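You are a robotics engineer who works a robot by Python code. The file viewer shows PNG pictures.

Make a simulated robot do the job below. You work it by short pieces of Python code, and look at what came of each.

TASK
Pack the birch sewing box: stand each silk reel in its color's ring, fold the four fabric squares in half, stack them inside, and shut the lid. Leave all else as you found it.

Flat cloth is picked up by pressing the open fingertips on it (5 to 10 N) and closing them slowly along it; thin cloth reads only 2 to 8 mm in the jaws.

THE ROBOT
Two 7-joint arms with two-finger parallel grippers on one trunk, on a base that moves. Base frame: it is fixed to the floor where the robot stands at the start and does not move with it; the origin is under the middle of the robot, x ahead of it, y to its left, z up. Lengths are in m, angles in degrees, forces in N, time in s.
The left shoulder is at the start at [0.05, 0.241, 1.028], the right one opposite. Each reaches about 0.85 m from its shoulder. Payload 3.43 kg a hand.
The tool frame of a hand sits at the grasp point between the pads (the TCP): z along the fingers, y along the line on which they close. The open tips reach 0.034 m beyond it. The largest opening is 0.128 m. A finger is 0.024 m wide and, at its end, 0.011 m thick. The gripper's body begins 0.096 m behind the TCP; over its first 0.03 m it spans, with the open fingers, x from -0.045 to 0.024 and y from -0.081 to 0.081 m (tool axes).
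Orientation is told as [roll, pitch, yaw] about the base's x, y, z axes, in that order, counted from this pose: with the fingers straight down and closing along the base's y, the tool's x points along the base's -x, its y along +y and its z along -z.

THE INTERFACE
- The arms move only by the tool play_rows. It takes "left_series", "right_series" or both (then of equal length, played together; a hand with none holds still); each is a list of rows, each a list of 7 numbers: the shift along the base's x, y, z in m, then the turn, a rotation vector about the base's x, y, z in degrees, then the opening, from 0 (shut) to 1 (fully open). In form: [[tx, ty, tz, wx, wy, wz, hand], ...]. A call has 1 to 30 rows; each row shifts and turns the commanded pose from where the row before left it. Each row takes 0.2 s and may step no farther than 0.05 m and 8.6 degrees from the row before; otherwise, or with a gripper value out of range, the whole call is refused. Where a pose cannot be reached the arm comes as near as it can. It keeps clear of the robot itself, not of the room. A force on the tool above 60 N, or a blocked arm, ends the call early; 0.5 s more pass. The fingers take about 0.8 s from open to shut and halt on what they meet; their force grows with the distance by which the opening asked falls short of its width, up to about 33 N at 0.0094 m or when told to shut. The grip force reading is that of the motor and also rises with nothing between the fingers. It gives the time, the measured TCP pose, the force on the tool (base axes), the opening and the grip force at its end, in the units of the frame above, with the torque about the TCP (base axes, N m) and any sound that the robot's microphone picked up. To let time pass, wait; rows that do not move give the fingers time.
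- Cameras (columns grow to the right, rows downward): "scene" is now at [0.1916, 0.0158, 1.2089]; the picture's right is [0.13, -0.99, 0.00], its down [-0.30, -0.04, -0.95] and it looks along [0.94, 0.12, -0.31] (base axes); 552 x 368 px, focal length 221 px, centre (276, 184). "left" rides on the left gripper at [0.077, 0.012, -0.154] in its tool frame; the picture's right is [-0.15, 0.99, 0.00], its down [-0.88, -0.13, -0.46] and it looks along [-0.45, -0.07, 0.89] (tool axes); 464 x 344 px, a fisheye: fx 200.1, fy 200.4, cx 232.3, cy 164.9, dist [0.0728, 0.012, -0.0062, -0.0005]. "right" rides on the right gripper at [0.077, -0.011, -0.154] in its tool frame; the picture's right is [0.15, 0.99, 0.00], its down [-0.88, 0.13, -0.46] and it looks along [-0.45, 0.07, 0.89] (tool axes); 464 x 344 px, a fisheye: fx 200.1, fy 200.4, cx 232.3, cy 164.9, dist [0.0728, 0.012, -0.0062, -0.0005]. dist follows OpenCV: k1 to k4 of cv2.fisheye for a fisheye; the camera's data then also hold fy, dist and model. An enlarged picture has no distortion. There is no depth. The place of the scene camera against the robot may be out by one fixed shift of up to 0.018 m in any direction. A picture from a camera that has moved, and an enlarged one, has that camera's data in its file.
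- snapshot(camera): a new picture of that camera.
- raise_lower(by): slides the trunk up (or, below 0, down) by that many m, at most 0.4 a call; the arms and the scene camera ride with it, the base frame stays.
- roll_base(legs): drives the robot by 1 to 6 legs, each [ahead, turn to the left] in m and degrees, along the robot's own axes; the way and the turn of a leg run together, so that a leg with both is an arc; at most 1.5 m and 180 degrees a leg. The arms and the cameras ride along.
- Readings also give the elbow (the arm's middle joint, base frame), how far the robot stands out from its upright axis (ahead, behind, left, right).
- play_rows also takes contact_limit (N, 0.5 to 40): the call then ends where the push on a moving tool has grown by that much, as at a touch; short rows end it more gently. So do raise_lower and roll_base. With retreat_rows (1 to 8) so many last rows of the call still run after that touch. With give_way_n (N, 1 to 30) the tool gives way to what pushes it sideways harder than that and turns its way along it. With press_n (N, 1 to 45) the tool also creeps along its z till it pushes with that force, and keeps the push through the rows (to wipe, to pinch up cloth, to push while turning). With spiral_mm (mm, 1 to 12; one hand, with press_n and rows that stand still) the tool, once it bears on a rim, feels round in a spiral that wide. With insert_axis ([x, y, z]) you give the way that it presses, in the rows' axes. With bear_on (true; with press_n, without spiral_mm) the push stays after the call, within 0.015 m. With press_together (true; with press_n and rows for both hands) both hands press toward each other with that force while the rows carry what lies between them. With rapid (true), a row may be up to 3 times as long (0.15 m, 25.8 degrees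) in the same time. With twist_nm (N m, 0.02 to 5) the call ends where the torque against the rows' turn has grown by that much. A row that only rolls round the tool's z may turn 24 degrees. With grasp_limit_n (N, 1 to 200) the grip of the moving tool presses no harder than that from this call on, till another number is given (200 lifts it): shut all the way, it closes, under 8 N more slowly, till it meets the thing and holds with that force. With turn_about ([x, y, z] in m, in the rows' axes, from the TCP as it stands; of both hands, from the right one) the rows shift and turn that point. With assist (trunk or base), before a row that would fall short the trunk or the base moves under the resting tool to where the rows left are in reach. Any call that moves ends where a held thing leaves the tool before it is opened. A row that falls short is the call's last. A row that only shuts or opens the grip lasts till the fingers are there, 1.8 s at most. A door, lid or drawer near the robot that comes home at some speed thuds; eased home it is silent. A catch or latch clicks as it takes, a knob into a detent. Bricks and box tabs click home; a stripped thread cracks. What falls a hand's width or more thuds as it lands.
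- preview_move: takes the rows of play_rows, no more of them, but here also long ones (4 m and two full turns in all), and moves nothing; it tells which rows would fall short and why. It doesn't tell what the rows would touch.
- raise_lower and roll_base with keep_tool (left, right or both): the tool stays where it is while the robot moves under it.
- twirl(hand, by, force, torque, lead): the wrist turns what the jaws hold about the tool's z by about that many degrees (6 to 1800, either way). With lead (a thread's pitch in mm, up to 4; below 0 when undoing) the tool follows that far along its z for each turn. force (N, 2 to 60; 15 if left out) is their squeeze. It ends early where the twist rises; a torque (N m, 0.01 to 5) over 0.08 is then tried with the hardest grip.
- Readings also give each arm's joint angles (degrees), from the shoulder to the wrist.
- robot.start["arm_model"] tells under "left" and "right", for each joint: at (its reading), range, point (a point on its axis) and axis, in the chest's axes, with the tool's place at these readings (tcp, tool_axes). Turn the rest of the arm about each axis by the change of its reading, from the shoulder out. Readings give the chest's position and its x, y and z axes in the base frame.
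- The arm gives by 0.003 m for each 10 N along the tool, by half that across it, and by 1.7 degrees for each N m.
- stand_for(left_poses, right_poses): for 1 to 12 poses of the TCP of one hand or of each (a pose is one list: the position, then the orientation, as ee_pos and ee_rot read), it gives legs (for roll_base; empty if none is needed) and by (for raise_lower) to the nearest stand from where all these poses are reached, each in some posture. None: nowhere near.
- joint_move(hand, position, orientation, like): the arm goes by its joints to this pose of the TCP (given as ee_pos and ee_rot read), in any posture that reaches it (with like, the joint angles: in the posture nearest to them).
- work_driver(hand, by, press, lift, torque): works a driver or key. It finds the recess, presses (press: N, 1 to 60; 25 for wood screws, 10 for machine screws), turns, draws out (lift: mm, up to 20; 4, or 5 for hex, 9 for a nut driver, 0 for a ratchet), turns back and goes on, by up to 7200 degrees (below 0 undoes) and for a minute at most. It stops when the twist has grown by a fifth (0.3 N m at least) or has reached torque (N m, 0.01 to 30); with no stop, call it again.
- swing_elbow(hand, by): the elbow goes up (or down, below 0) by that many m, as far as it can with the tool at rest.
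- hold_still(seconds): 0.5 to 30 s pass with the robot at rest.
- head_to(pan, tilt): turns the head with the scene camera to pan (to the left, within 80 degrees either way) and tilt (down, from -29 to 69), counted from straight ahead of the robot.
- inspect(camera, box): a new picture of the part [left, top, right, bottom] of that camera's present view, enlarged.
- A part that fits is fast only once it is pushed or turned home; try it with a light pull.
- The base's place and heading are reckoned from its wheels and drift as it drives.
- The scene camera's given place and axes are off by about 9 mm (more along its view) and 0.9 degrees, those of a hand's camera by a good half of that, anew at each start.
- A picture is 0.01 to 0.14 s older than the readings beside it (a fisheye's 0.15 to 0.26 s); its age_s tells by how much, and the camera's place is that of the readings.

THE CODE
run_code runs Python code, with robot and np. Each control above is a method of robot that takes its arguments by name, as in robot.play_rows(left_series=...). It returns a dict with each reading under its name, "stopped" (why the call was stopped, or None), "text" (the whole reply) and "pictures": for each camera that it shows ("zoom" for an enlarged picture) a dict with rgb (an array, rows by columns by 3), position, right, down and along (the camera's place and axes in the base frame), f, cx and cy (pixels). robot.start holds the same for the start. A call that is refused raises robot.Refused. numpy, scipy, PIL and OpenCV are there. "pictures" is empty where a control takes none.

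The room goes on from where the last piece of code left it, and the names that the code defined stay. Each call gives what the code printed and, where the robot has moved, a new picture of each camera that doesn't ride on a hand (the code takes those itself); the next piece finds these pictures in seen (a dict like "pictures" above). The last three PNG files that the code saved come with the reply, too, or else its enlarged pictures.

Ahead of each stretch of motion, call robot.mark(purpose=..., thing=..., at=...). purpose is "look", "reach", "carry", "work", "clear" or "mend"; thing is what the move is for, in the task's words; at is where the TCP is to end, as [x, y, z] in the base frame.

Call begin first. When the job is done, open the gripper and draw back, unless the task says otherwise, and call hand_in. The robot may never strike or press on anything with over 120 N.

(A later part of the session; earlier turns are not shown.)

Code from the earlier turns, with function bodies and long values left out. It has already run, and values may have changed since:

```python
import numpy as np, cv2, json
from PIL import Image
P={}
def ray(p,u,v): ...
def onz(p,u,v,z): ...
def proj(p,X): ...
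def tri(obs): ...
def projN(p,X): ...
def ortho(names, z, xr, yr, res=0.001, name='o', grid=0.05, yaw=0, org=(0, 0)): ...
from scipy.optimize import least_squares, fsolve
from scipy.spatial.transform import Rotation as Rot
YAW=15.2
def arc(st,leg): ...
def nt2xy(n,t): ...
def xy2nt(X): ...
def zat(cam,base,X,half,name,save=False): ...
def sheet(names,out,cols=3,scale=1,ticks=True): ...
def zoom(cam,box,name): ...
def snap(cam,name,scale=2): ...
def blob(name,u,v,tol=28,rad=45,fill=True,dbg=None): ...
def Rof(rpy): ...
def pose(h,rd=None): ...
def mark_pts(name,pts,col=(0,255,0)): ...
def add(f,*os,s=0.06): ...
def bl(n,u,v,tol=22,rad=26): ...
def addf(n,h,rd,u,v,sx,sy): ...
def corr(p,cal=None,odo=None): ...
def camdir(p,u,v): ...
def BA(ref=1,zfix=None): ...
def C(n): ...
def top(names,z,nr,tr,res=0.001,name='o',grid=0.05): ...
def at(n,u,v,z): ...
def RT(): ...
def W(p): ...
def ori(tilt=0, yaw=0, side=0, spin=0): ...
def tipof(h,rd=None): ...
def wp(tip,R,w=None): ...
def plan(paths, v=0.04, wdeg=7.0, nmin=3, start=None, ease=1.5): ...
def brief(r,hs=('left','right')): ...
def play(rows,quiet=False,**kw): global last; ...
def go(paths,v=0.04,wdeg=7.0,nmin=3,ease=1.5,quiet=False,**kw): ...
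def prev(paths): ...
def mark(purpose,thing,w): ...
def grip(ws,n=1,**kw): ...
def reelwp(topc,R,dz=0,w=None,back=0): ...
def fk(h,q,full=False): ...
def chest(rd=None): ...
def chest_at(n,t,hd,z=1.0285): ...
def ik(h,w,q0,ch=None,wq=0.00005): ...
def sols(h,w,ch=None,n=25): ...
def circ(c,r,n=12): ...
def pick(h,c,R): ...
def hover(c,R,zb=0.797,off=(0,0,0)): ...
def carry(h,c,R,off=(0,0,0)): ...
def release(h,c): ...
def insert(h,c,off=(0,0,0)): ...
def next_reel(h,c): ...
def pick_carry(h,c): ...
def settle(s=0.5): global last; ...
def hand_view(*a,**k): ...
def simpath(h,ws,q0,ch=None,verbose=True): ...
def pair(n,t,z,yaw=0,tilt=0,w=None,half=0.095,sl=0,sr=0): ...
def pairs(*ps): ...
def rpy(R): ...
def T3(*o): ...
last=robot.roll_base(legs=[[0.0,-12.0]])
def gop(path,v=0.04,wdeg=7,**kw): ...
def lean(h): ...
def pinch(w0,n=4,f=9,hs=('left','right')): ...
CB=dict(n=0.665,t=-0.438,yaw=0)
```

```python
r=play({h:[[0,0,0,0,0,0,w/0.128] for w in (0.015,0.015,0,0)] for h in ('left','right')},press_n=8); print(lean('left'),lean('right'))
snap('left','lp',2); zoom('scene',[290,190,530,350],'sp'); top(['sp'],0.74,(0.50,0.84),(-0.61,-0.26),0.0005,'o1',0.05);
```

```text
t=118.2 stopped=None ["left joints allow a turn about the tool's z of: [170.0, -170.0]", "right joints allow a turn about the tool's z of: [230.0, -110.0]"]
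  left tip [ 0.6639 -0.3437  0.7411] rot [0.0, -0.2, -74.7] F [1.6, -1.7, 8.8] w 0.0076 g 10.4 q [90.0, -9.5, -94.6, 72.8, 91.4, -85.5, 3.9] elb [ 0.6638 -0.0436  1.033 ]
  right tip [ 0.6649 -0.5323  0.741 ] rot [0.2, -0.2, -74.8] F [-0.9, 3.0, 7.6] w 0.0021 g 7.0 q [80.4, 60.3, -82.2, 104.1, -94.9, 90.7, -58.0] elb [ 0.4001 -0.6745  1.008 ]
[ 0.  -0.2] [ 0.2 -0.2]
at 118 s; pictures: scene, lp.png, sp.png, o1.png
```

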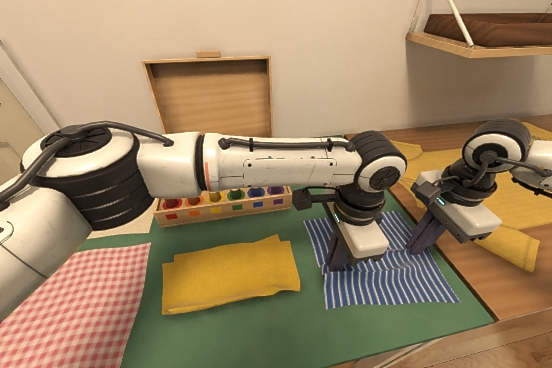

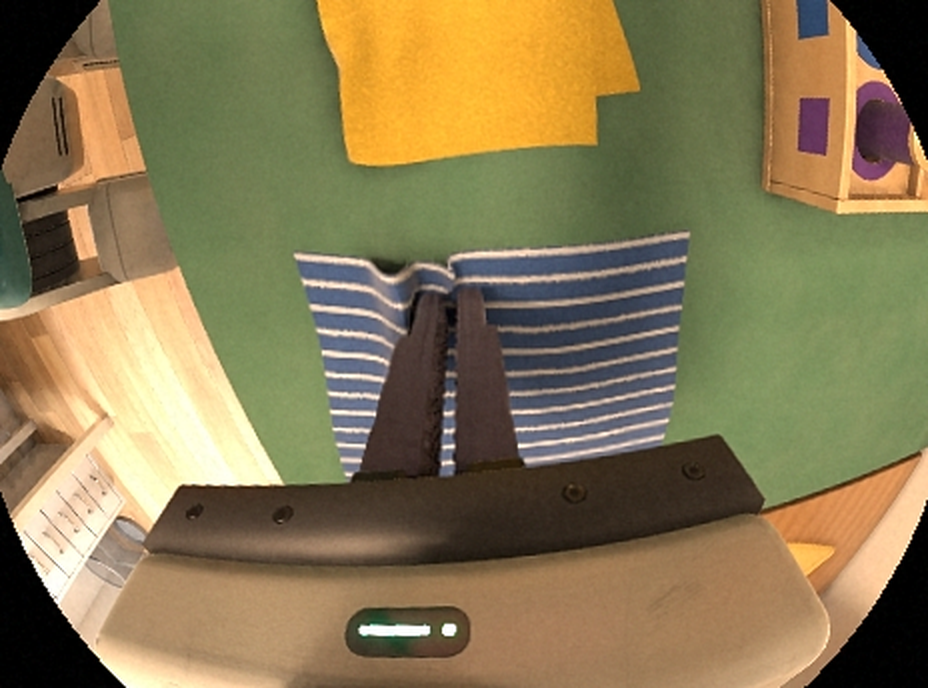

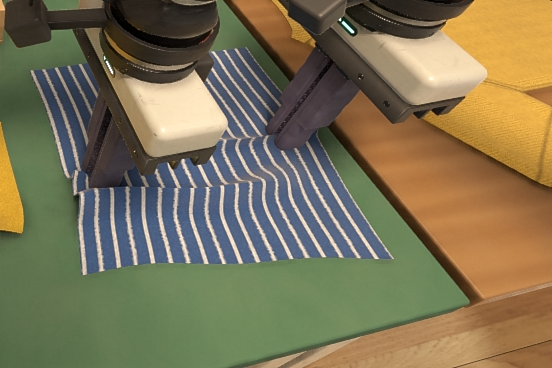

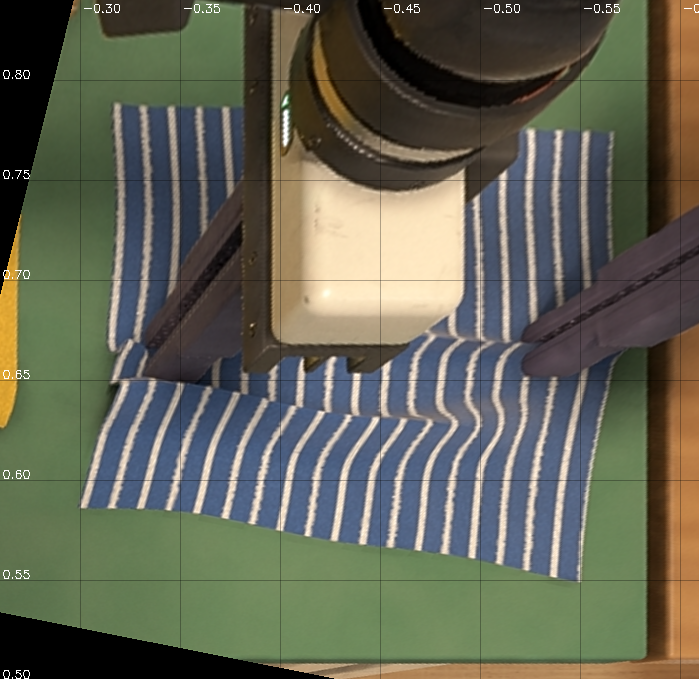

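```python
zoom('left',[175,110,255,190],'lz'); zoom('scene',[310,240,370,300],'sz'); snap('right','rp',2)
```

```text
at 118 s; pictures: lz.png, sz.png, rp.png
```

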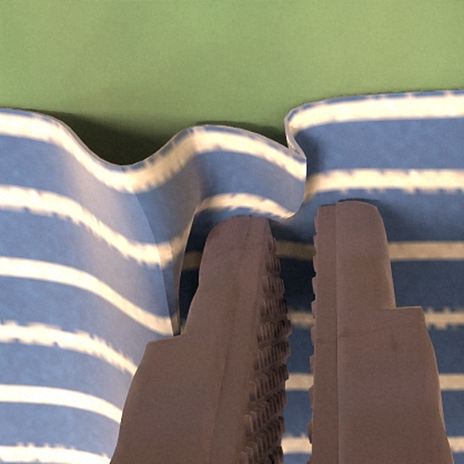

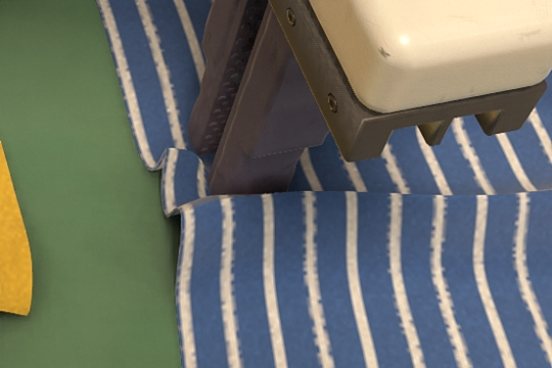

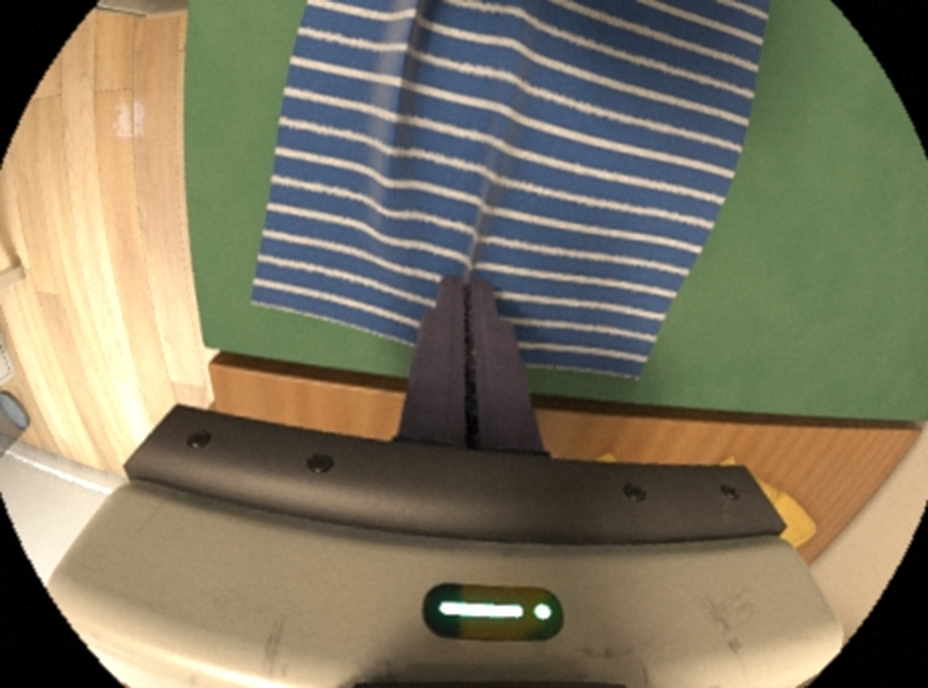

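```python
tt=-0.438
gop(pairs(pair(0.668,tt,0.775)),v=0.012)
settle(); snap('left','lp',2); zoom('scene',[290,190,530,350],'sp')
```

```text
t=119.3 stopped=stopped in row 5 (left hand): the held thing left the tool; the commanded pose is now the measured one ["left joints allow a turn about the tool's z of: [170.0, -170.0]", "right joints allow a turn about the tool's z of: [230.0, -110.0]", 'stopped in row 5 (left hand): the held thing left the tool; the commanded pose is now the measured one']
  left tip [ 0.668  -0.3427  0.7691] rot [0.0, 0.0, -74.7] F [-0.3, 0.6, -0.8] w 0.0 g 25.8 q [92.4, -9.3, -92.0, 72.4, 93.0, -88.5, 3.2] elb [ 0.6641 -0.0426  1.046 ]
  right tip [ 0.6683 -0.534   0.769 ] rot [0.0, -0.2, -74.8] F [0.1, -0.2, -1.3] w 0.0021 g 7.2 q [83.2, 59.8, -80.4, 103.4, -92.6, 94.5, -58.3] elb [ 0.4036 -0.6734  1.017 ]
at 120 s; pictures: scene, lp.png, sp.png
```

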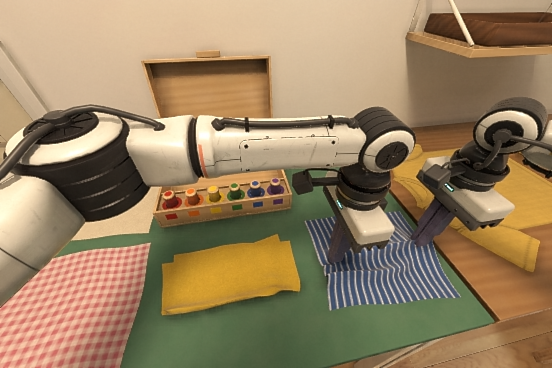

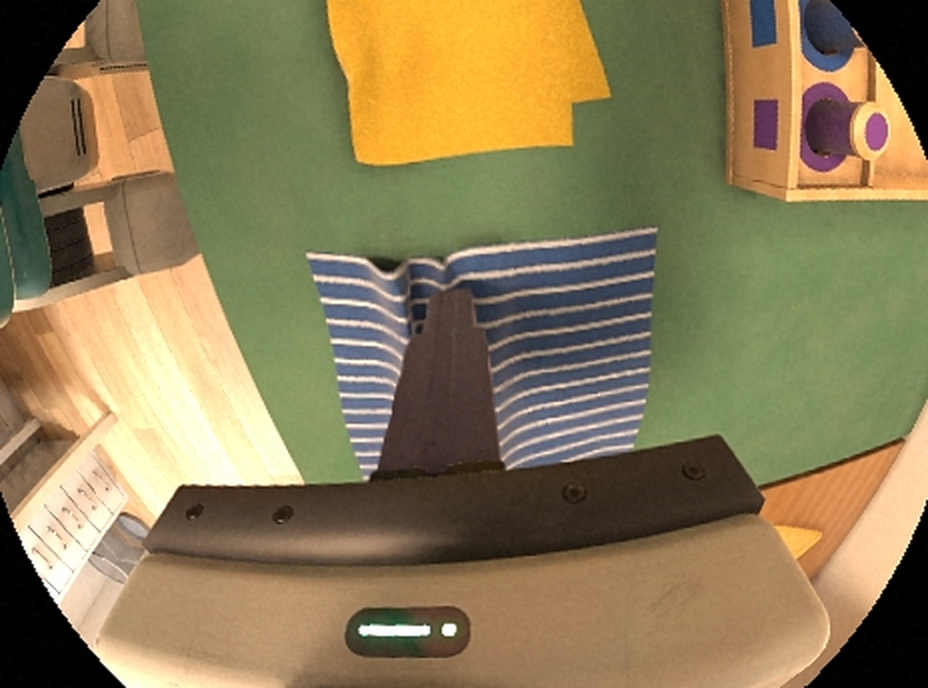

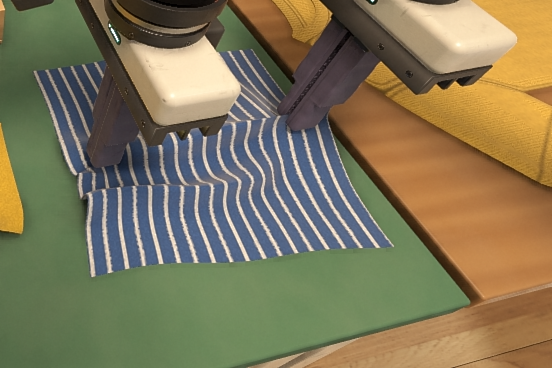

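```python
top(['sp'],0.741,(0.50,0.84),(-0.61,-0.26),0.0005,'o1',0.05); zoom('left',[140,90,340,230],'lz'); top(['lz'],0.741,(0.55,0.81),(-0.46,-0.26),0.0004,'o2',0.02);
```

```text
at 120 s; pictures: o1.png, lz.png, o2.png
```

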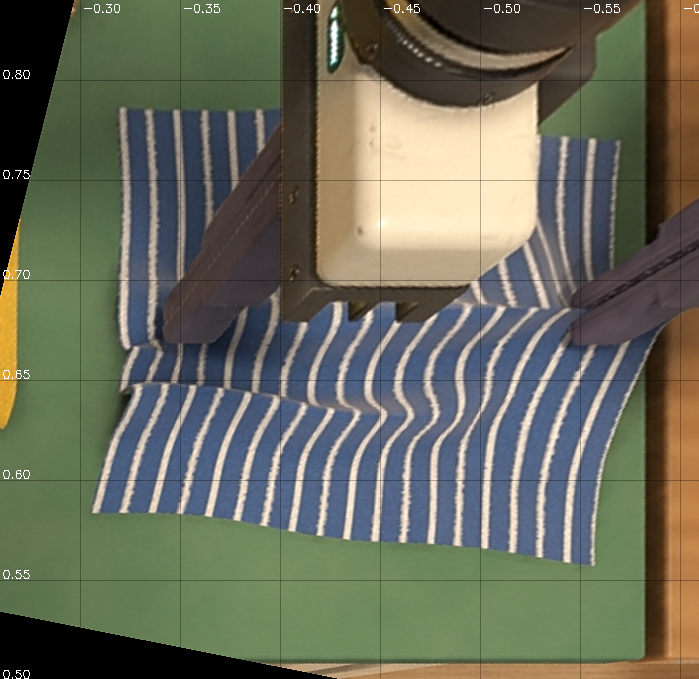

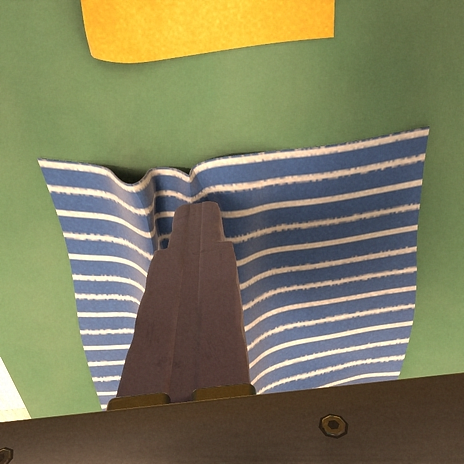

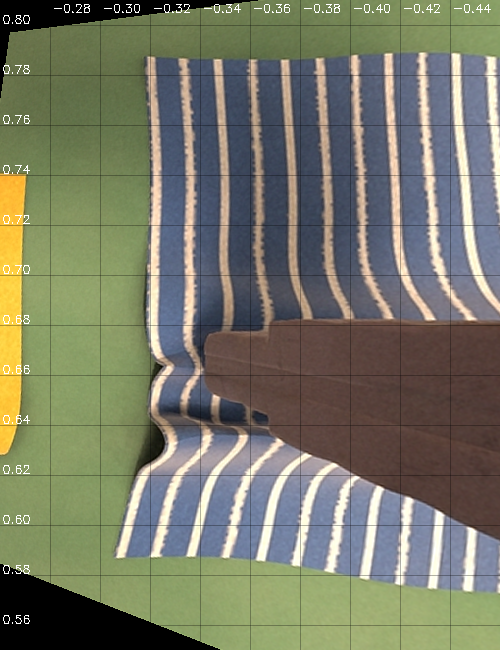

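```python
RL=ori(spin=-90)
mark('mend','blue striped fabric square',wp([0.623,-0.348,0.741],RL))
gop({'left':[wp([0.655,-0.346,0.768],RL,0.06),wp([0.648,-0.348,0.757],RL,0.076)]},v=0.008,nmin=4,quiet=True)
gop({'left':[wp([0.648,-0.348,0.7425],RL,0.076)]},v=0.015)
play({'left':[[0,0,0,0,0,0,0.076/0.128]]*2+[list(W([-0.025/6,0,0]))+[0,0,0,w/0.128] for w in np.linspace(0.076,0.126,7)[1:]]+[[0,0,0,0,0,0,0.126/0.128]]},press_n=5)
zoom('left',[100,90,360,250],'lz'); top(['lz'],0.741,(0.51,0.81),(-0.46,-0.26),0.0004,'o2',0.02);zoom('scene',[290,190,530,350],'sp');top(['sp'],0.741,(0.50,0.84),(-0.61,-0.26),0.0005,'o1',0.05);
```

```text
t=122.0 stopped=None ["left joints allow a turn about the tool's z of: [170.0, -170.0]"]
  left tip [ 0.6489 -0.3478  0.7425] rot [0.0, 0.1, -74.6] F [0.5, -0.1, 1.7] w 0.0762 g 0.1 q [89.7, -10.5, -93.7, 74.4, 90.7, -86.5, 6.5] elb [ 0.6625 -0.0484  1.031 ]
t=124.0 stopped=None ["left joints allow a turn about the tool's z of: [180.0, -160.0]"]
  left tip [ 0.6246 -0.3481  0.7412] rot [0.0, -0.1, -74.8] F [3.5, -0.2, 3.8] w 0.1256 g 0.0 q [89.4, -10.8, -93.6, 78.5, 90.0, -86.4, 10.9] elb [ 0.661  -0.0501  1.03  ]
at 124 s; pictures: scene, o2.png, sp.png, o1.png
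```

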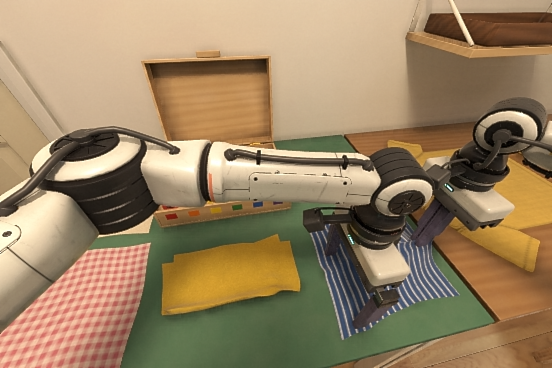

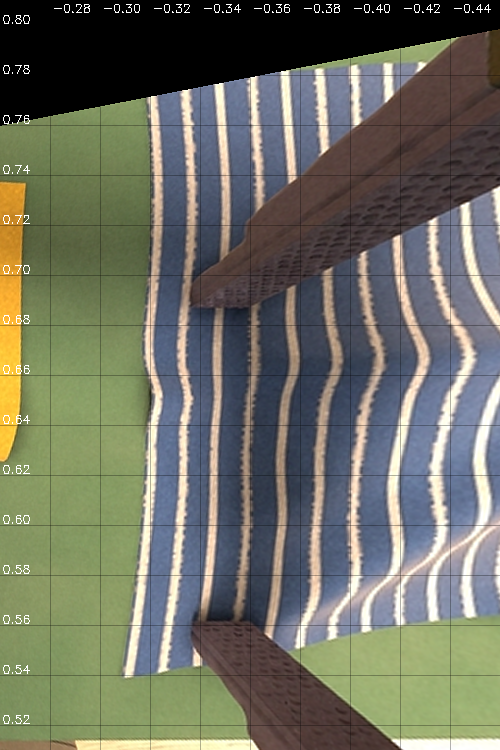

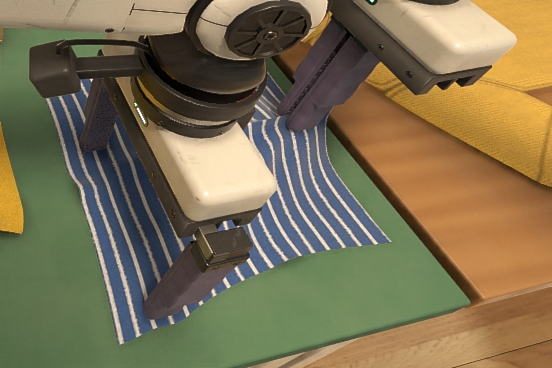

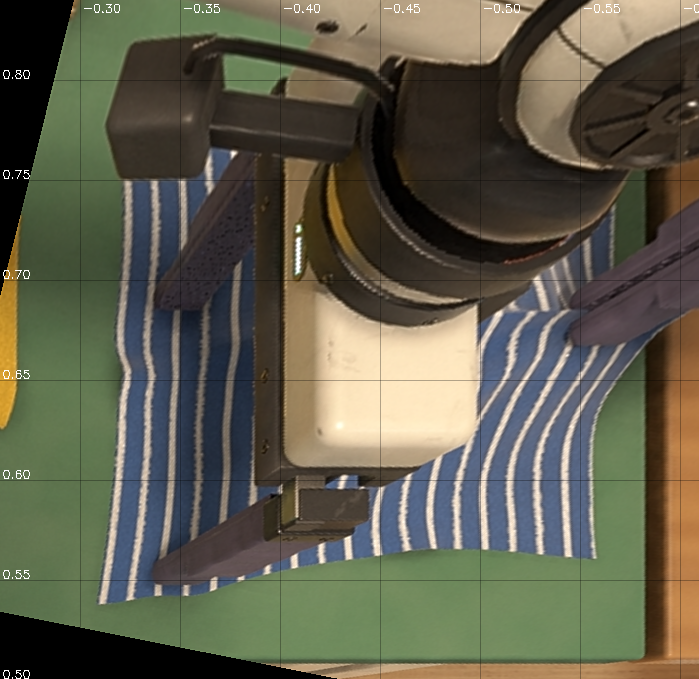

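```python
tl=-0.347
gop({'left':[wp([0.625,tl,0.76],RL,0.126),wp([0.645,tl,0.768],RL,0.08),wp([0.6625,tl,0.762],RL,0.048)]},v=0.012,quiet=True)
gop({'left':[wp([0.6625,tl,0.7425],RL,0.048)]},v=0.012); print(lean('left'))
def pinch(w0,n=6,f=7,hs=('left','right')):
    ws=list(np.r_[w0,w0,np.linspace(w0,0,n+1)[1:],0])
    return play({h:[[0,0,0,0,0,0,w/0.128] for w in ws] for h in hs},press_n=f)
pinch(0.048,hs=('left',))
zoom('left',[120,90,360,250],'lz'); top(['lz'],0.741,(0.51,0.81),(-0.46,-0.26),0.0004,'o2',0.02);zoom('scene',[290,190,530,350],'sp');top(['sp'],0.741,(0.50,0.84),(-0.61,-0.26),0.0005,'o1',0.05);
```

```text
t=126.9 stopped=None ["left joints allow a turn about the tool's z of: [170.0, -160.0]"]
  left tip [ 0.6617 -0.3463  0.7424] rot [-0.1, 0.0, -74.9] F [0.5, 0.3, 0.7] w 0.0481 g 0.1 q [88.7, -10.0, -92.6, 72.4, 89.6, -87.3, 3.8] elb [ 0.6632 -0.0455  1.026 ]
[-0.1  0. ]
t=130.8 stopped=None ["left joints allow a turn about the tool's z of: [170.0, -170.0]"]
  left tip [ 0.661  -0.3469  0.7421] rot [-0.2, -0.1, -75.0] F [-2.0, 1.6, 6.4] w 0.0021 g 33.1 q [88.5, -10.1, -92.5, 72.3, 89.5, -87.3, 3.7] elb [ 0.663  -0.0465  1.025 ]
at 131 s; pictures: scene, o2.png, sp.png, o1.png
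```

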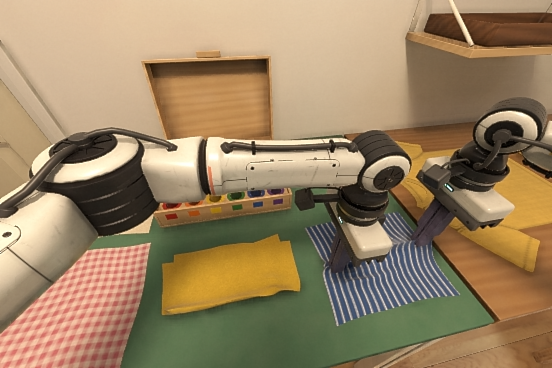

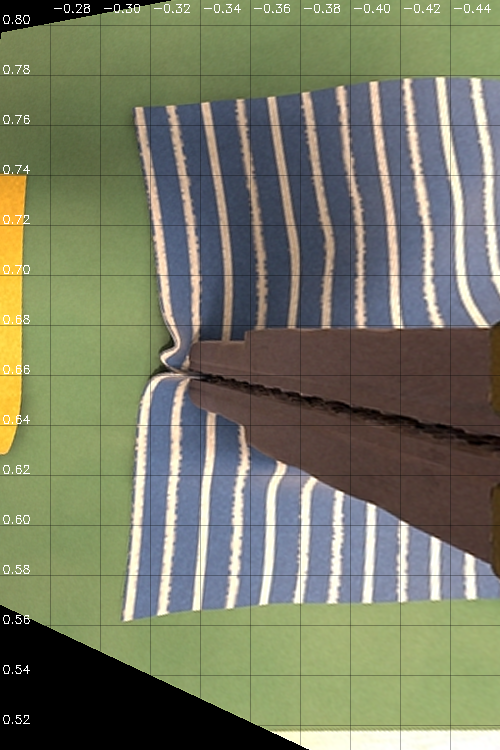

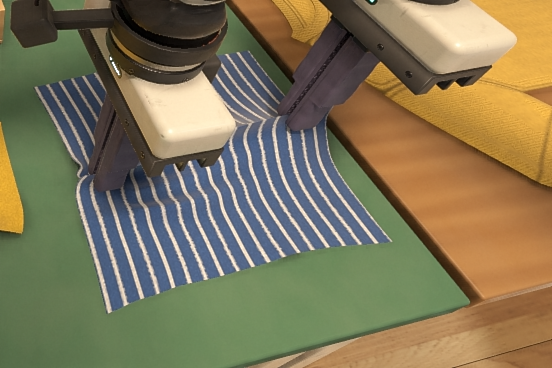

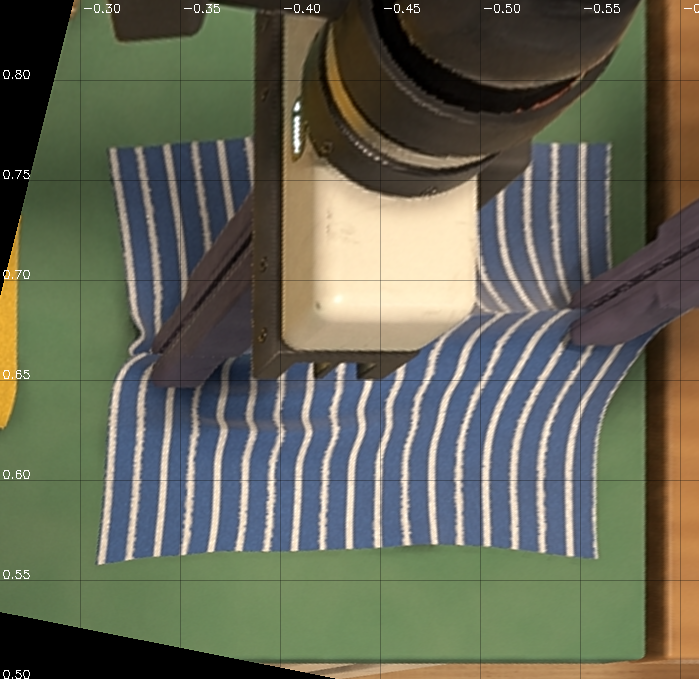

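```python
tt=-0.440
mark('work','blue striped fabric square',pair(0.66,tt,0.751,tilt=24)['right'])
gop(pairs(pair(0.68,tt,0.80),pair(0.73,tt,0.855,tilt=5),pair(0.79,tt,0.882,tilt=11)),v=0.024)
settle(); snap('left','lp',2); zoom('scene',[270,130,510,290],'sp'); snap('right','rp',2)
```

```text
t=133.3 stopped=None ["left joints allow a turn about the tool's z of: [150.0, -180.0]", "right joints allow a turn about the tool's z of: [240.0, -100.0]"]
  left tip [ 0.791  -0.3455  0.8791] rot [11.3, 0.3, -74.6] F [0.3, -0.6, 0.6] w 0.0021 g 32.8 q [102.5, -14.2, -87.0, 49.1, 88.3, -95.2, -15.4] elb [ 0.6457 -0.0645  1.1   ]
  right tip [ 0.7906 -0.5356  0.8821] rot [10.9, -0.2, -74.7] F [-0.8, 2.5, -1.2] w 0.0021 g 6.7 q [93.7, 45.3, -74.9, 80.9, -94.9, 98.0, -66.7] elb [ 0.4711 -0.6347  1.055 ]
at 134 s; pictures: scene, lp.png, sp.png, rp.png
```

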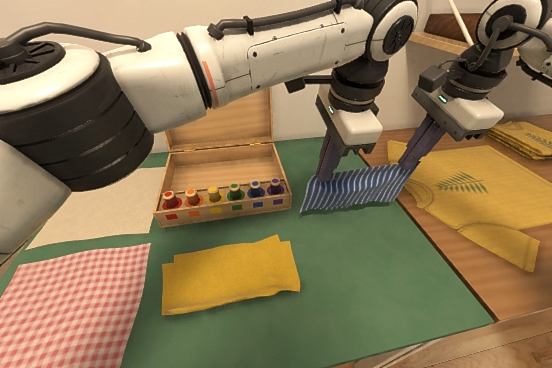

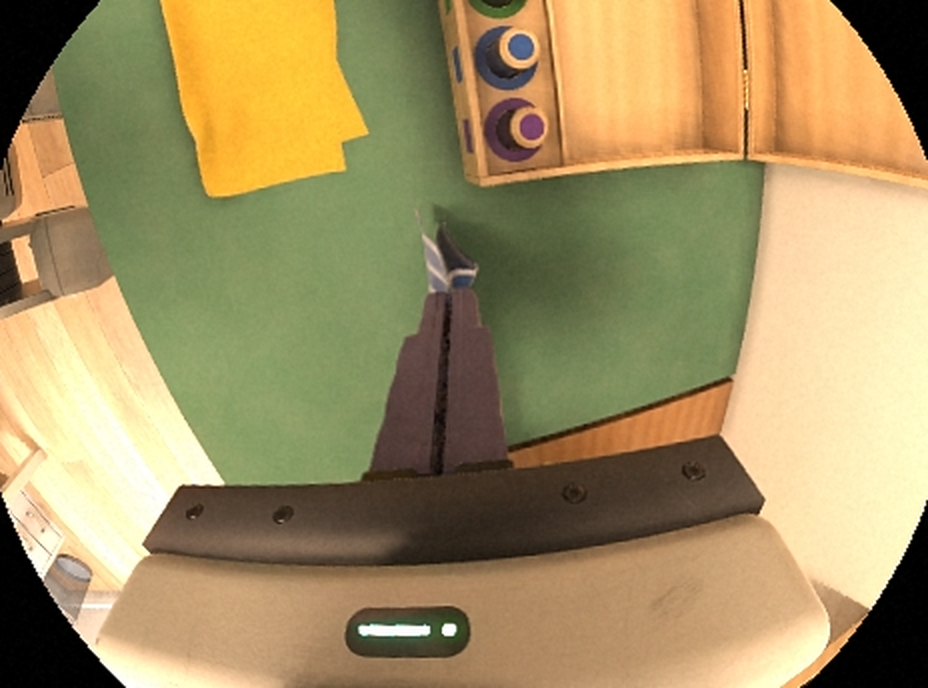

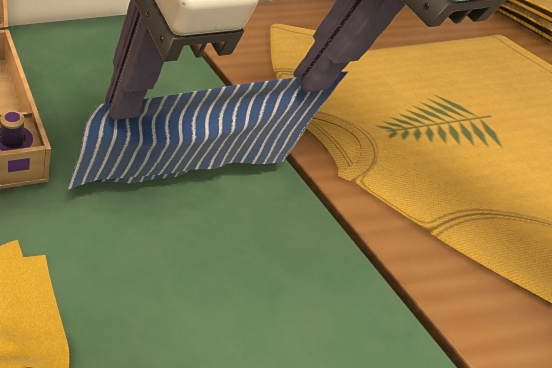

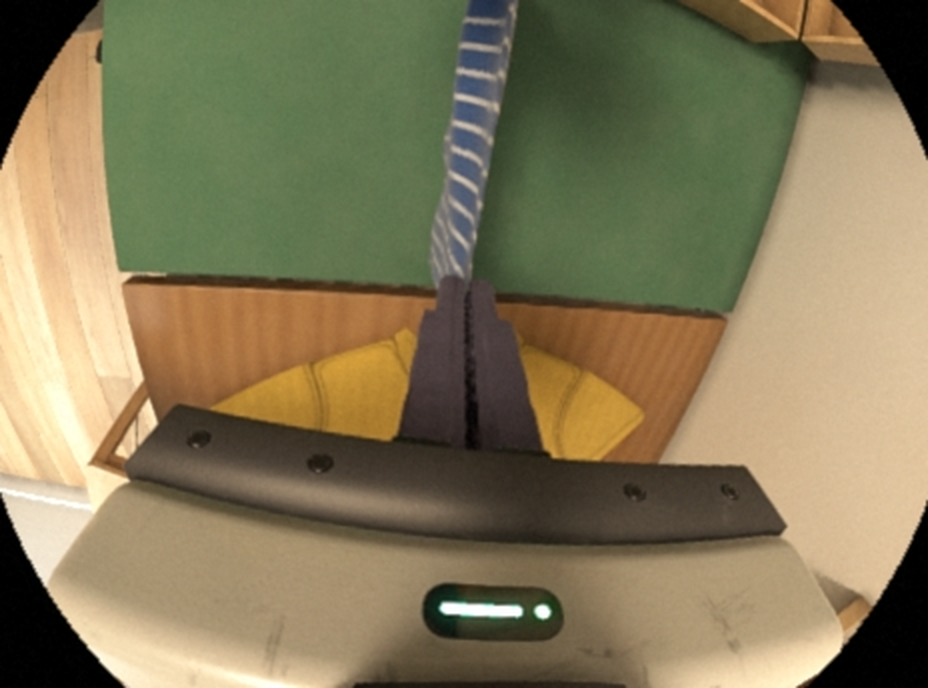

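```python
def lay(n0,t,zf,n1,thing,yaw=0,t0=12,t1=24,L=0.11):
    # n0: where the hanging edge first touches; n1: where the tips end; zf: height of what it is laid on
    k=lambda a: t0+(t1-t0)*a
    path=pairs(pair(n0+0.008,t,zf+L+0.012,yaw,k(0)),pair(n0-0.022,t,zf+L-0.013,yaw,k(.2)),pair(n1+0.055,t,zf+0.056,yaw,k(.5)),pair(n1+0.02,t,zf+0.023,yaw,k(.85)),pair(n1,t,zf+0.012,yaw,k(1)))
    mark('work',thing,path['right'][-1]); return gop(path,v=0.018)
def letgo(n1,t,zf,thing,yaw=0,t1=24,end=None):
    end=end or pair(n1-0.012,t,zf+0.09,yaw,5,w=0.05)
    mark('clear',thing,end['right'])
    gop(pairs(pair(n1-0.002,t,zf+0.015,yaw,t1,w=0.02)),nmin=3,quiet=True)
    return gop(pairs(pair(n1-0.018,t,zf+0.017,yaw,t1-3,w=0.024),pair(n1-0.025,t,zf+0.036,yaw,t1-9,w=0.03),end),v=0.02)
tt=-0.436; TH='blue striped fabric square'
lay(0.778,tt,0.739,0.655,TH)
snap('left','lp0',2)
letgo(0.655,tt,0.739,TH)
settle(); snap('left','lp',2); zoom('scene',[290,190,530,350],'sp');top(['sp'],0.741,(0.56,0.84),(-0.61,-0.26),0.0005,'o1',0.05);
```

```text
t=137.6 stopped=None ["left joints allow a turn about the tool's z of: [200.0, -160.0]", "right joints allow a turn about the tool's z of: [220.0, -120.0]"]
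  left tip [ 0.6553 -0.3413  0.7503] rot [24.0, -0.4, -75.0] F [0.0, -0.7, 0.3] w 0.0021 g 32.9 q [95.3, -13.8, -99.7, 90.8, 73.2, -89.4, 27.4] elb [ 0.6532 -0.0635  1.052 ]
  right tip [ 0.6542 -0.5311  0.7504] rot [23.9, 0.1, -75.0] F [-0.4, 3.8, 0.3] w 0.0021 g 7.0 q [72.7, 80.3, -78.2, 129.1, -110.6, 69.0, -49.6] elb [ 0.2937 -0.6964  1.011 ]
t=140.6 stopped=None ["left joints allow a turn about the tool's z of: [180.0, -160.0]", "right joints allow a turn about the tool's z of: [220.0, -110.0]"]
  left tip [ 0.6426 -0.341   0.829 ] rot [4.9, 0.0, -75.2] F [0.2, 0.6, -0.6] w 0.0509 g 0.0 q [96.9, -9.9, -84.3, 79.8, 91.0, -96.6, 11.0] elb [ 0.6613 -0.045   1.067 ]
  right tip [ 0.6425 -0.5302  0.8289] rot [5.3, 0.0, -74.5] F [-0.6, 0.8, -1.5] w 0.0486 g 0.0 q [87.0, 66.4, -73.3, 113.5, -88.5, 99.0, -55.0] elb [ 0.3701 -0.686   1.027 ]
at 141 s; pictures: scene, lp.png, sp.png, o1.png
```

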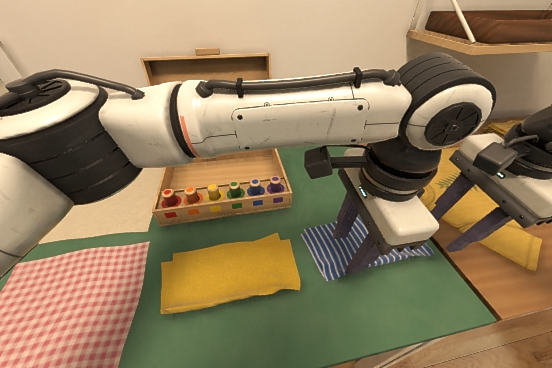

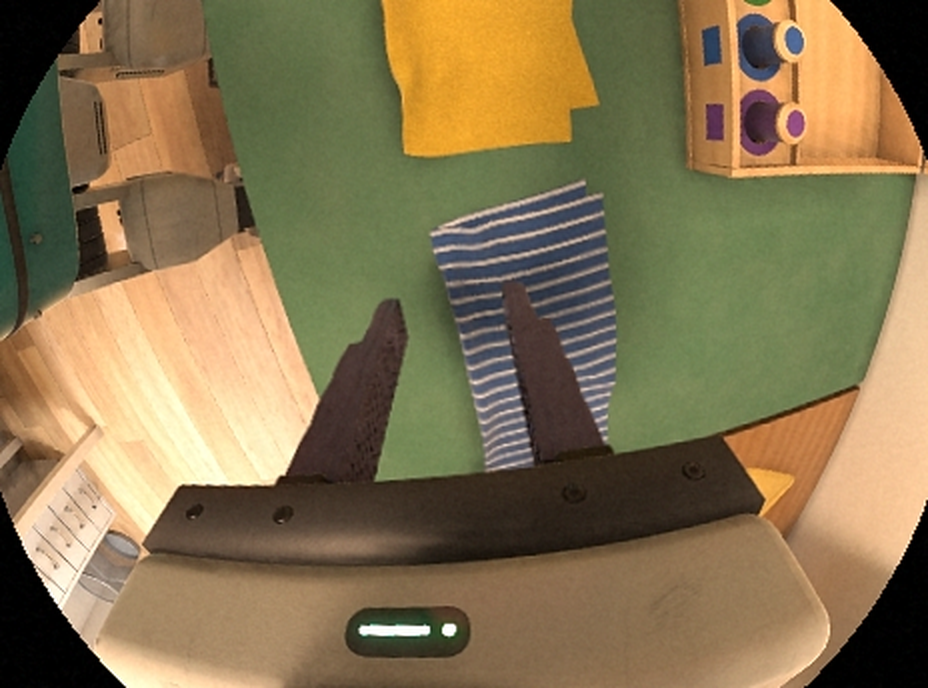

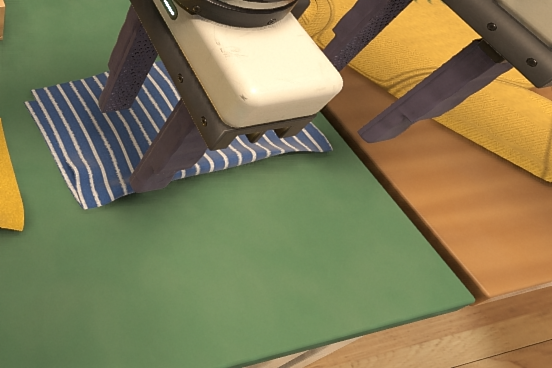

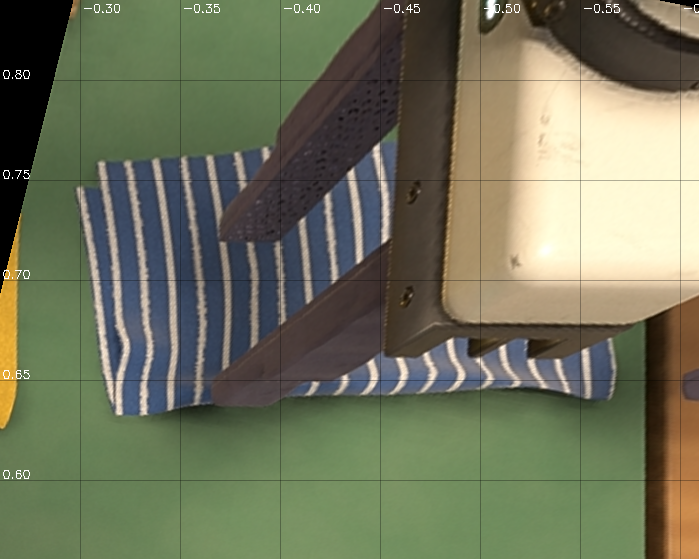

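```python
zoom('left',[0,0,150,170],'bl'); snap('right','rp',2); zoom('right',[0,0,170,150],'br')
print(last['chest position'],last['robot x, y, heading'],last['stands out'])
```

```text
[0.3118, -0.0604, 1.0286] [0.3101, -0.0628, 3.5] [0.48, 0.28, 0.3, 0.58]
at 141 s; pictures: bl.png, rp.png, br.png
```

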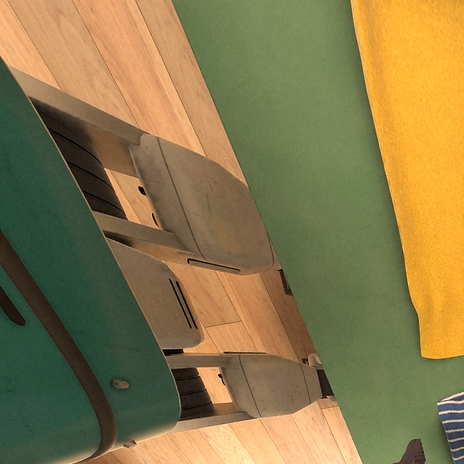

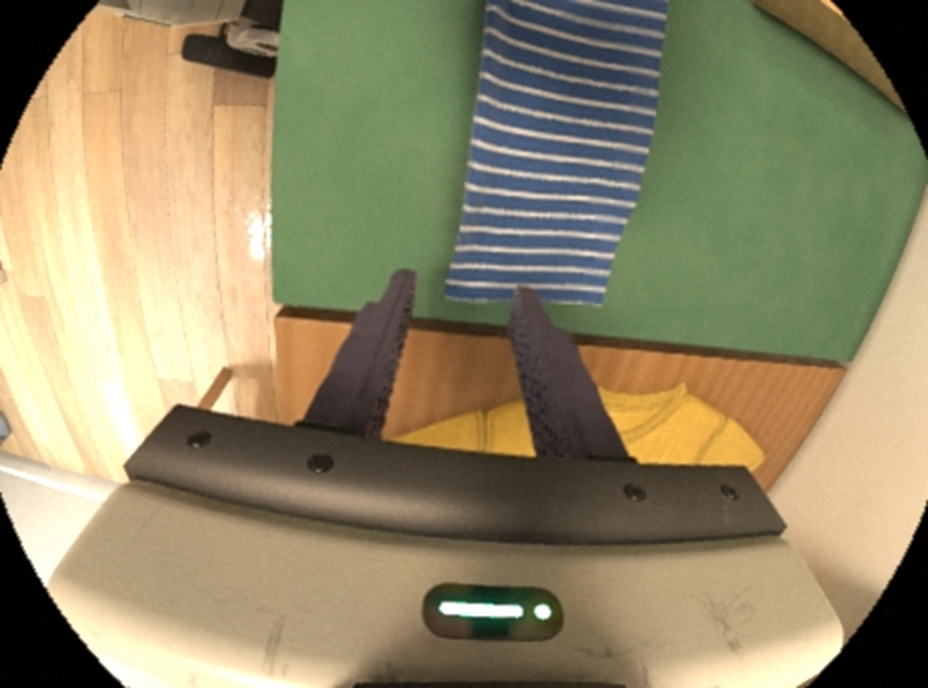

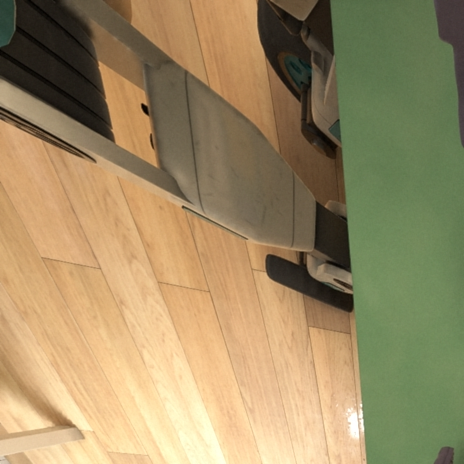

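```python
def inrobot(n,xyh):
    c=corr(P[n]); Rz=Rot.from_euler('z',-xyh[2],degrees=True).as_matrix(); o=np.array([0.3118,-0.0604,0]) if xyh[0]>0.1 else np.zeros(3)
    P[n+'_r']=dict(c,position=Rz@(c['position']-o),right=Rz@c['right'],down=Rz@c['down'],along=Rz@c['along']); return n+'_r'
a=inrobot('bl',[.31,0,3.3]);b=inrobot('br',[.31,0,3.3]);c1=inrobot('body1',[.31,0,15.8]); P['lB']['cam']='left'; d=inrobot('lB',[0,0,0]); e=inrobot('rB',[0,0,0])
print('slot L',tri([(a,177,282),(c1,212,111)]),'slot R',tri([(a,197,326),(c1,226,128)]))
print('thigh R plate outer',tri([(a,238,412),(b,155,172)]),'inner',tri([(a,221,372),(b,144,64)]),'knee',tri([(a,303,365),(b,315,200)]))
print('thigh L plate outer',tri([(a,130,148),(c1,179,49)]))
print('teal corner screw',tri([(a,121,384),(e,190,80)]), 'teal bottom',tri([(a,176,400),(e,183,97)]))
# outline of the hip as seen past the teal body: where each ray crosses table height
for n,u,v in ((a,204,340),(a,165,258),(a,95,205),(a,75,130),(c1,100,80),(c1,150,100),(c1,200,160),(c1,225,110),(d,283,100)): print(n,u,v,onz(P[n],u,v,0.74)[:2],onz(P[n],u,v,0.71)[:2])
print('table leg',xy2nt(onz(C('rB'),234,313,0)),xy2nt(onz(C('rB'),243,311,0)),xy2nt(onz(C('rB'),236,320,0)))
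Image.fromarray(cv2.resize(P['rA']['rgb'][80:190,250:450],None,fx=4,fy=4,interpolation=cv2.INTER_CUBIC)).save('leg.png')
```

```text
slot L (array([-0.0126,  0.0276,  0.5769]), [0.0008, 0.0008]) slot R (array([-0.0159, -0.0289,  0.5715]), [0.0015, 0.0015])
thigh R plate outer (array([-0.012 , -0.1754,  0.5646]), [0.001, 0.001]) inner (array([ 0.0089, -0.0979,  0.5857]), [0.002, 0.002]) knee (array([ 0.0801, -0.0936,  0.441 ]), [0.0122, 0.0122])
thigh L plate outer (array([-0.0294,  0.1744,  0.5409]), [0.0023, 0.0023])
teal corner screw (array([ 0.1382, -0.0782,  0.824 ]), [0.0002, 0.0002]) teal bottom (array([ 0.1508, -0.0876,  0.8103]), [0.0062, 0.0062])
bl_r 204 340 [ 0.1356 -0.046 ] [ 0.1093 -0.0467]
bl_r 165 258 [0.1314 0.0194] [0.1046 0.0258]
bl_r 95 205 [0.0952 0.05  ] [0.0645 0.0598]
bl_r 75 130 [0.1067 0.0906] [0.0772 0.1048]
body1_r 100 80 [0.0847 0.1626] [0.0319 0.1605]
body1_r 150 100 [0.1203 0.1274] [0.0733 0.1196]
body1_r 200 160 [0.1115 0.0218] [ 0.0631 -0.0031]
body1_r 225 110 [0.2021 0.0948] [0.1683 0.0817]
lB_r 283 100 [0.0497 0.1689] [0.0293 0.1571]
table leg [0.5438 0.2711 0.    ] [0.5394 0.3137 0.    ] [0.5783 0.2832 0.    ]
at 141 s; pictures: leg.png
```

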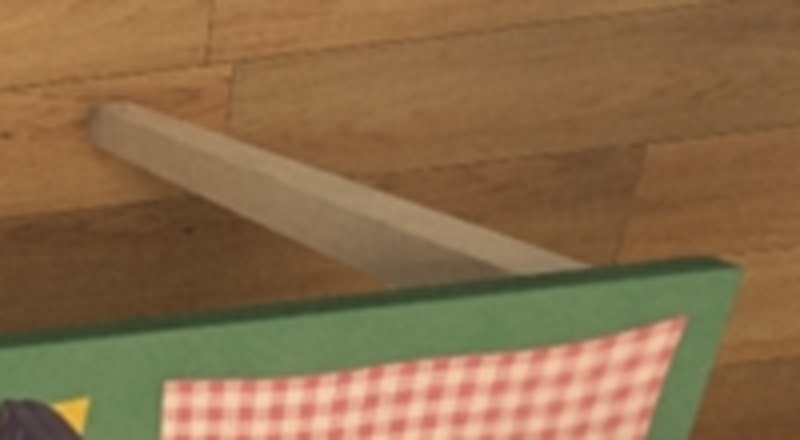

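```python
ch=chest_at(0.372,-0.068,14)
for nm,pp in dict(cream=pairs(pair(0.956,0.175,0.741),pair(0.97,0.175,0.88,tilt=14),pair(0.85,0.175,0.75,tilt=24)),pink=pairs(pair(0.665,0.162,0.741),pair(0.81,0.162,0.88,tilt=11),pair(0.70,0.162,0.75,tilt=24)),
   box=pairs(pair(1.04,-0.136,0.90,tilt=30),pair(0.94,-0.136,0.77,tilt=24))).items():
    print(nm); simpath('left',pp['left'],last['left_joint angles'],ch); simpath('right',pp['right'],[90,10,-85,80,-90,95,-10],ch)
st=np.r_[0.3118,-0.0604,3.4]; goal=nt2xy(0.372,-0.068); H=YAW+14
f=lambda q: (arc(arc(st,(q[0],q[1])),(q[2],H-st[2]-q[1]))[:2]-goal).tolist()+[q[0]+0.11]
q=fsolve(f,[-0.11,35,0.2]); print(q,H-st[2]-q[1])
```

```text
cream
   left [0.956 0.27  0.741] err 0.0004 [ 88.   9. -88.  29.  88. -89. -84.] [0.66 0.28 1.02]
   left [0.97 0.27 0.88] err 0.0001 [ 99.  22. -84.  54.  87. -89. -72.] [0.62 0.34 1.08]
   left [0.85 0.27 0.75] err 0.0001 [ 83.  52. -87. 108.  69. -71. -45.] [0.5  0.45 1.  ]
   right [0.956 0.08  0.741] err 0.0004 [ 88. -11. -88.  26. -93.  89. -39.] [ 0.75 -0.14  1.02]
   right [0.97 0.08 0.88] err 0.0001 [101.  -3. -87.  47. -96.  94. -26.] [ 0.76 -0.18  1.09]
   right [0.85 0.08 0.75] err 0.0001 [  90.    4.  -95.   92. -114.   90.   13.] [ 0.78 -0.22  1.02]
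pink
   left [0.665 0.257 0.741] err 0.0001 [ 88.  62. -91. 126.  87. -88. -40.] [0.46 0.47 1.02]
   left [0.81  0.257 0.88 ] err 0.0000 [101.  46. -83. 101.  93. -95. -49.] [0.53 0.44 1.07]
   left [0.7   0.257 0.75 ] err 0.0001 [ 85.  73. -92. 141.  63. -73. -33.] [0.4  0.49 1.02]
   right [0.665 0.067 0.741] err 0.0001 [ 85.   3. -89. 105. -95.  92.  26.] [ 0.78 -0.21  1.  ]
   right [0.81  0.067 0.88 ] err 0.0000 [100.   6. -81.  88. -91. 102.   5.] [ 0.78 -0.23  1.09]
   right [0.7   0.067 0.75 ] err 0.0001 [  90.   -4.  -96.  112. -111.  100.   39.] [ 0.77 -0.17  1.03]
box
   left [ 1.04  -0.041  0.9  ] err 0.0002 [102. -18. -90.  34.  81. -74. -49.] [0.66 0.13 1.09]
   left [ 0.94  -0.041  0.77 ] err 0.0001 [ 94.  -4. -97.  72.  74. -73. -24.] [0.67 0.21 1.05]
   right [ 1.04  -0.231  0.9  ] err 0.0000 [  99.   52.  -83.   95. -108.   86.  -35.] [ 0.73 -0.47  1.06]
   right [ 0.94  -0.231  0.77 ] err 0.0000 [  88.   61.  -89.  116. -114.   81.  -19.] [ 0.7  -0.5   1.02]
[-0.11   52.8581  0.2159] -27.058068571797786
at 141 s; pictures: none, as the robot has not moved
```

```python
goal=nt2xy(0.378,-0.066)
f=lambda q: (arc(arc(st,(q[0],q[1])),(q[2],H-st[2]-q[1]))[:2]-goal).tolist()+[q[0]+0.15]
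q=fsolve(f,[-0.15,35,0.2]); print(q,H-st[2]-q[1])
CC=dict(n=0.956,t=0.175,yaw=0)
mark('reach','cream fabric square',pair(z=0.741,**CC)['left'])
gop(pairs(pair(0.70,-0.33,0.875,yaw=-12,w=0.05),pair(0.745,-0.14,0.885,yaw=-22,w=0.05)),v=0.045)
last=robot.roll_base(legs=[[float(q[0]),float(q[1])],[float(q[2]),float(H-st[2]-q[1])]]); brief(last); print(last['robot x, y, heading'],xy2nt(np.array(last['chest position']))); STAND=3
settle(); snap('left','lp',2); snap('right','rp',2)
```

```text
[-0.15   42.9242  0.258 ] -17.124179368716543
t=143.6 stopped=None ["left joints allow a turn about the tool's z of: [130.0, -220.0]", "right joints allow a turn about the tool's z of: [210.0, -170.0]"]
  left tip [ 0.7807 -0.0513  0.8847] rot [-0.3, 0.2, -96.5] F [-0.1, 0.0, -0.6] w 0.0509 g 0.1 q [100.2, 38.8, -81.0, 95.1, 99.6, -104.8, -42.1] elb [0.6617 0.2119 1.076 ]
  right tip [ 0.7096 -0.2282  0.8848] rot [-0.2, 0.0, -96.8] F [-0.1, 0.8, -0.5] w 0.0486 g 0.1 q [102.3, 11.7, -82.5, 87.0, -78.1, 100.4, -2.3] elb [ 0.5708 -0.4888  1.097 ]
t=151.7 stopped=stopped in leg 2: the robot was blocked (the scanner: something stands in the base's way); the commanded pose is now the measured one ['stops so far: 1', "stopped in leg 2: the robot was blocked (the scanner: something stands in the base's way); the commanded pose is now the measured one"]
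  left tip [0.7618 0.2353 0.8851] rot [0.0, 0.2, -69.3] F [0.5, 1.0, 0.3] w 0.0509 g 0.1 q [100.2, 38.9, -80.9, 95.3, 99.5, -104.7, -41.9] elb [0.5358 0.4161 1.076 ]
  right tip [0.779  0.0453 0.8849] rot [-0.2, 0.0, -69.6] F [-0.8, 1.5, -0.1] w 0.0486 g 0.2 q [102.3, 11.8, -82.5, 87.1, -78.1, 100.4, -2.4] elb [ 0.7746 -0.2498  1.097 ]
[0.3659, 0.0303, 30.6] [ 0.3609 -0.0697  1.0284]
at 152 s; pictures: scene, lp.png, rp.png
```

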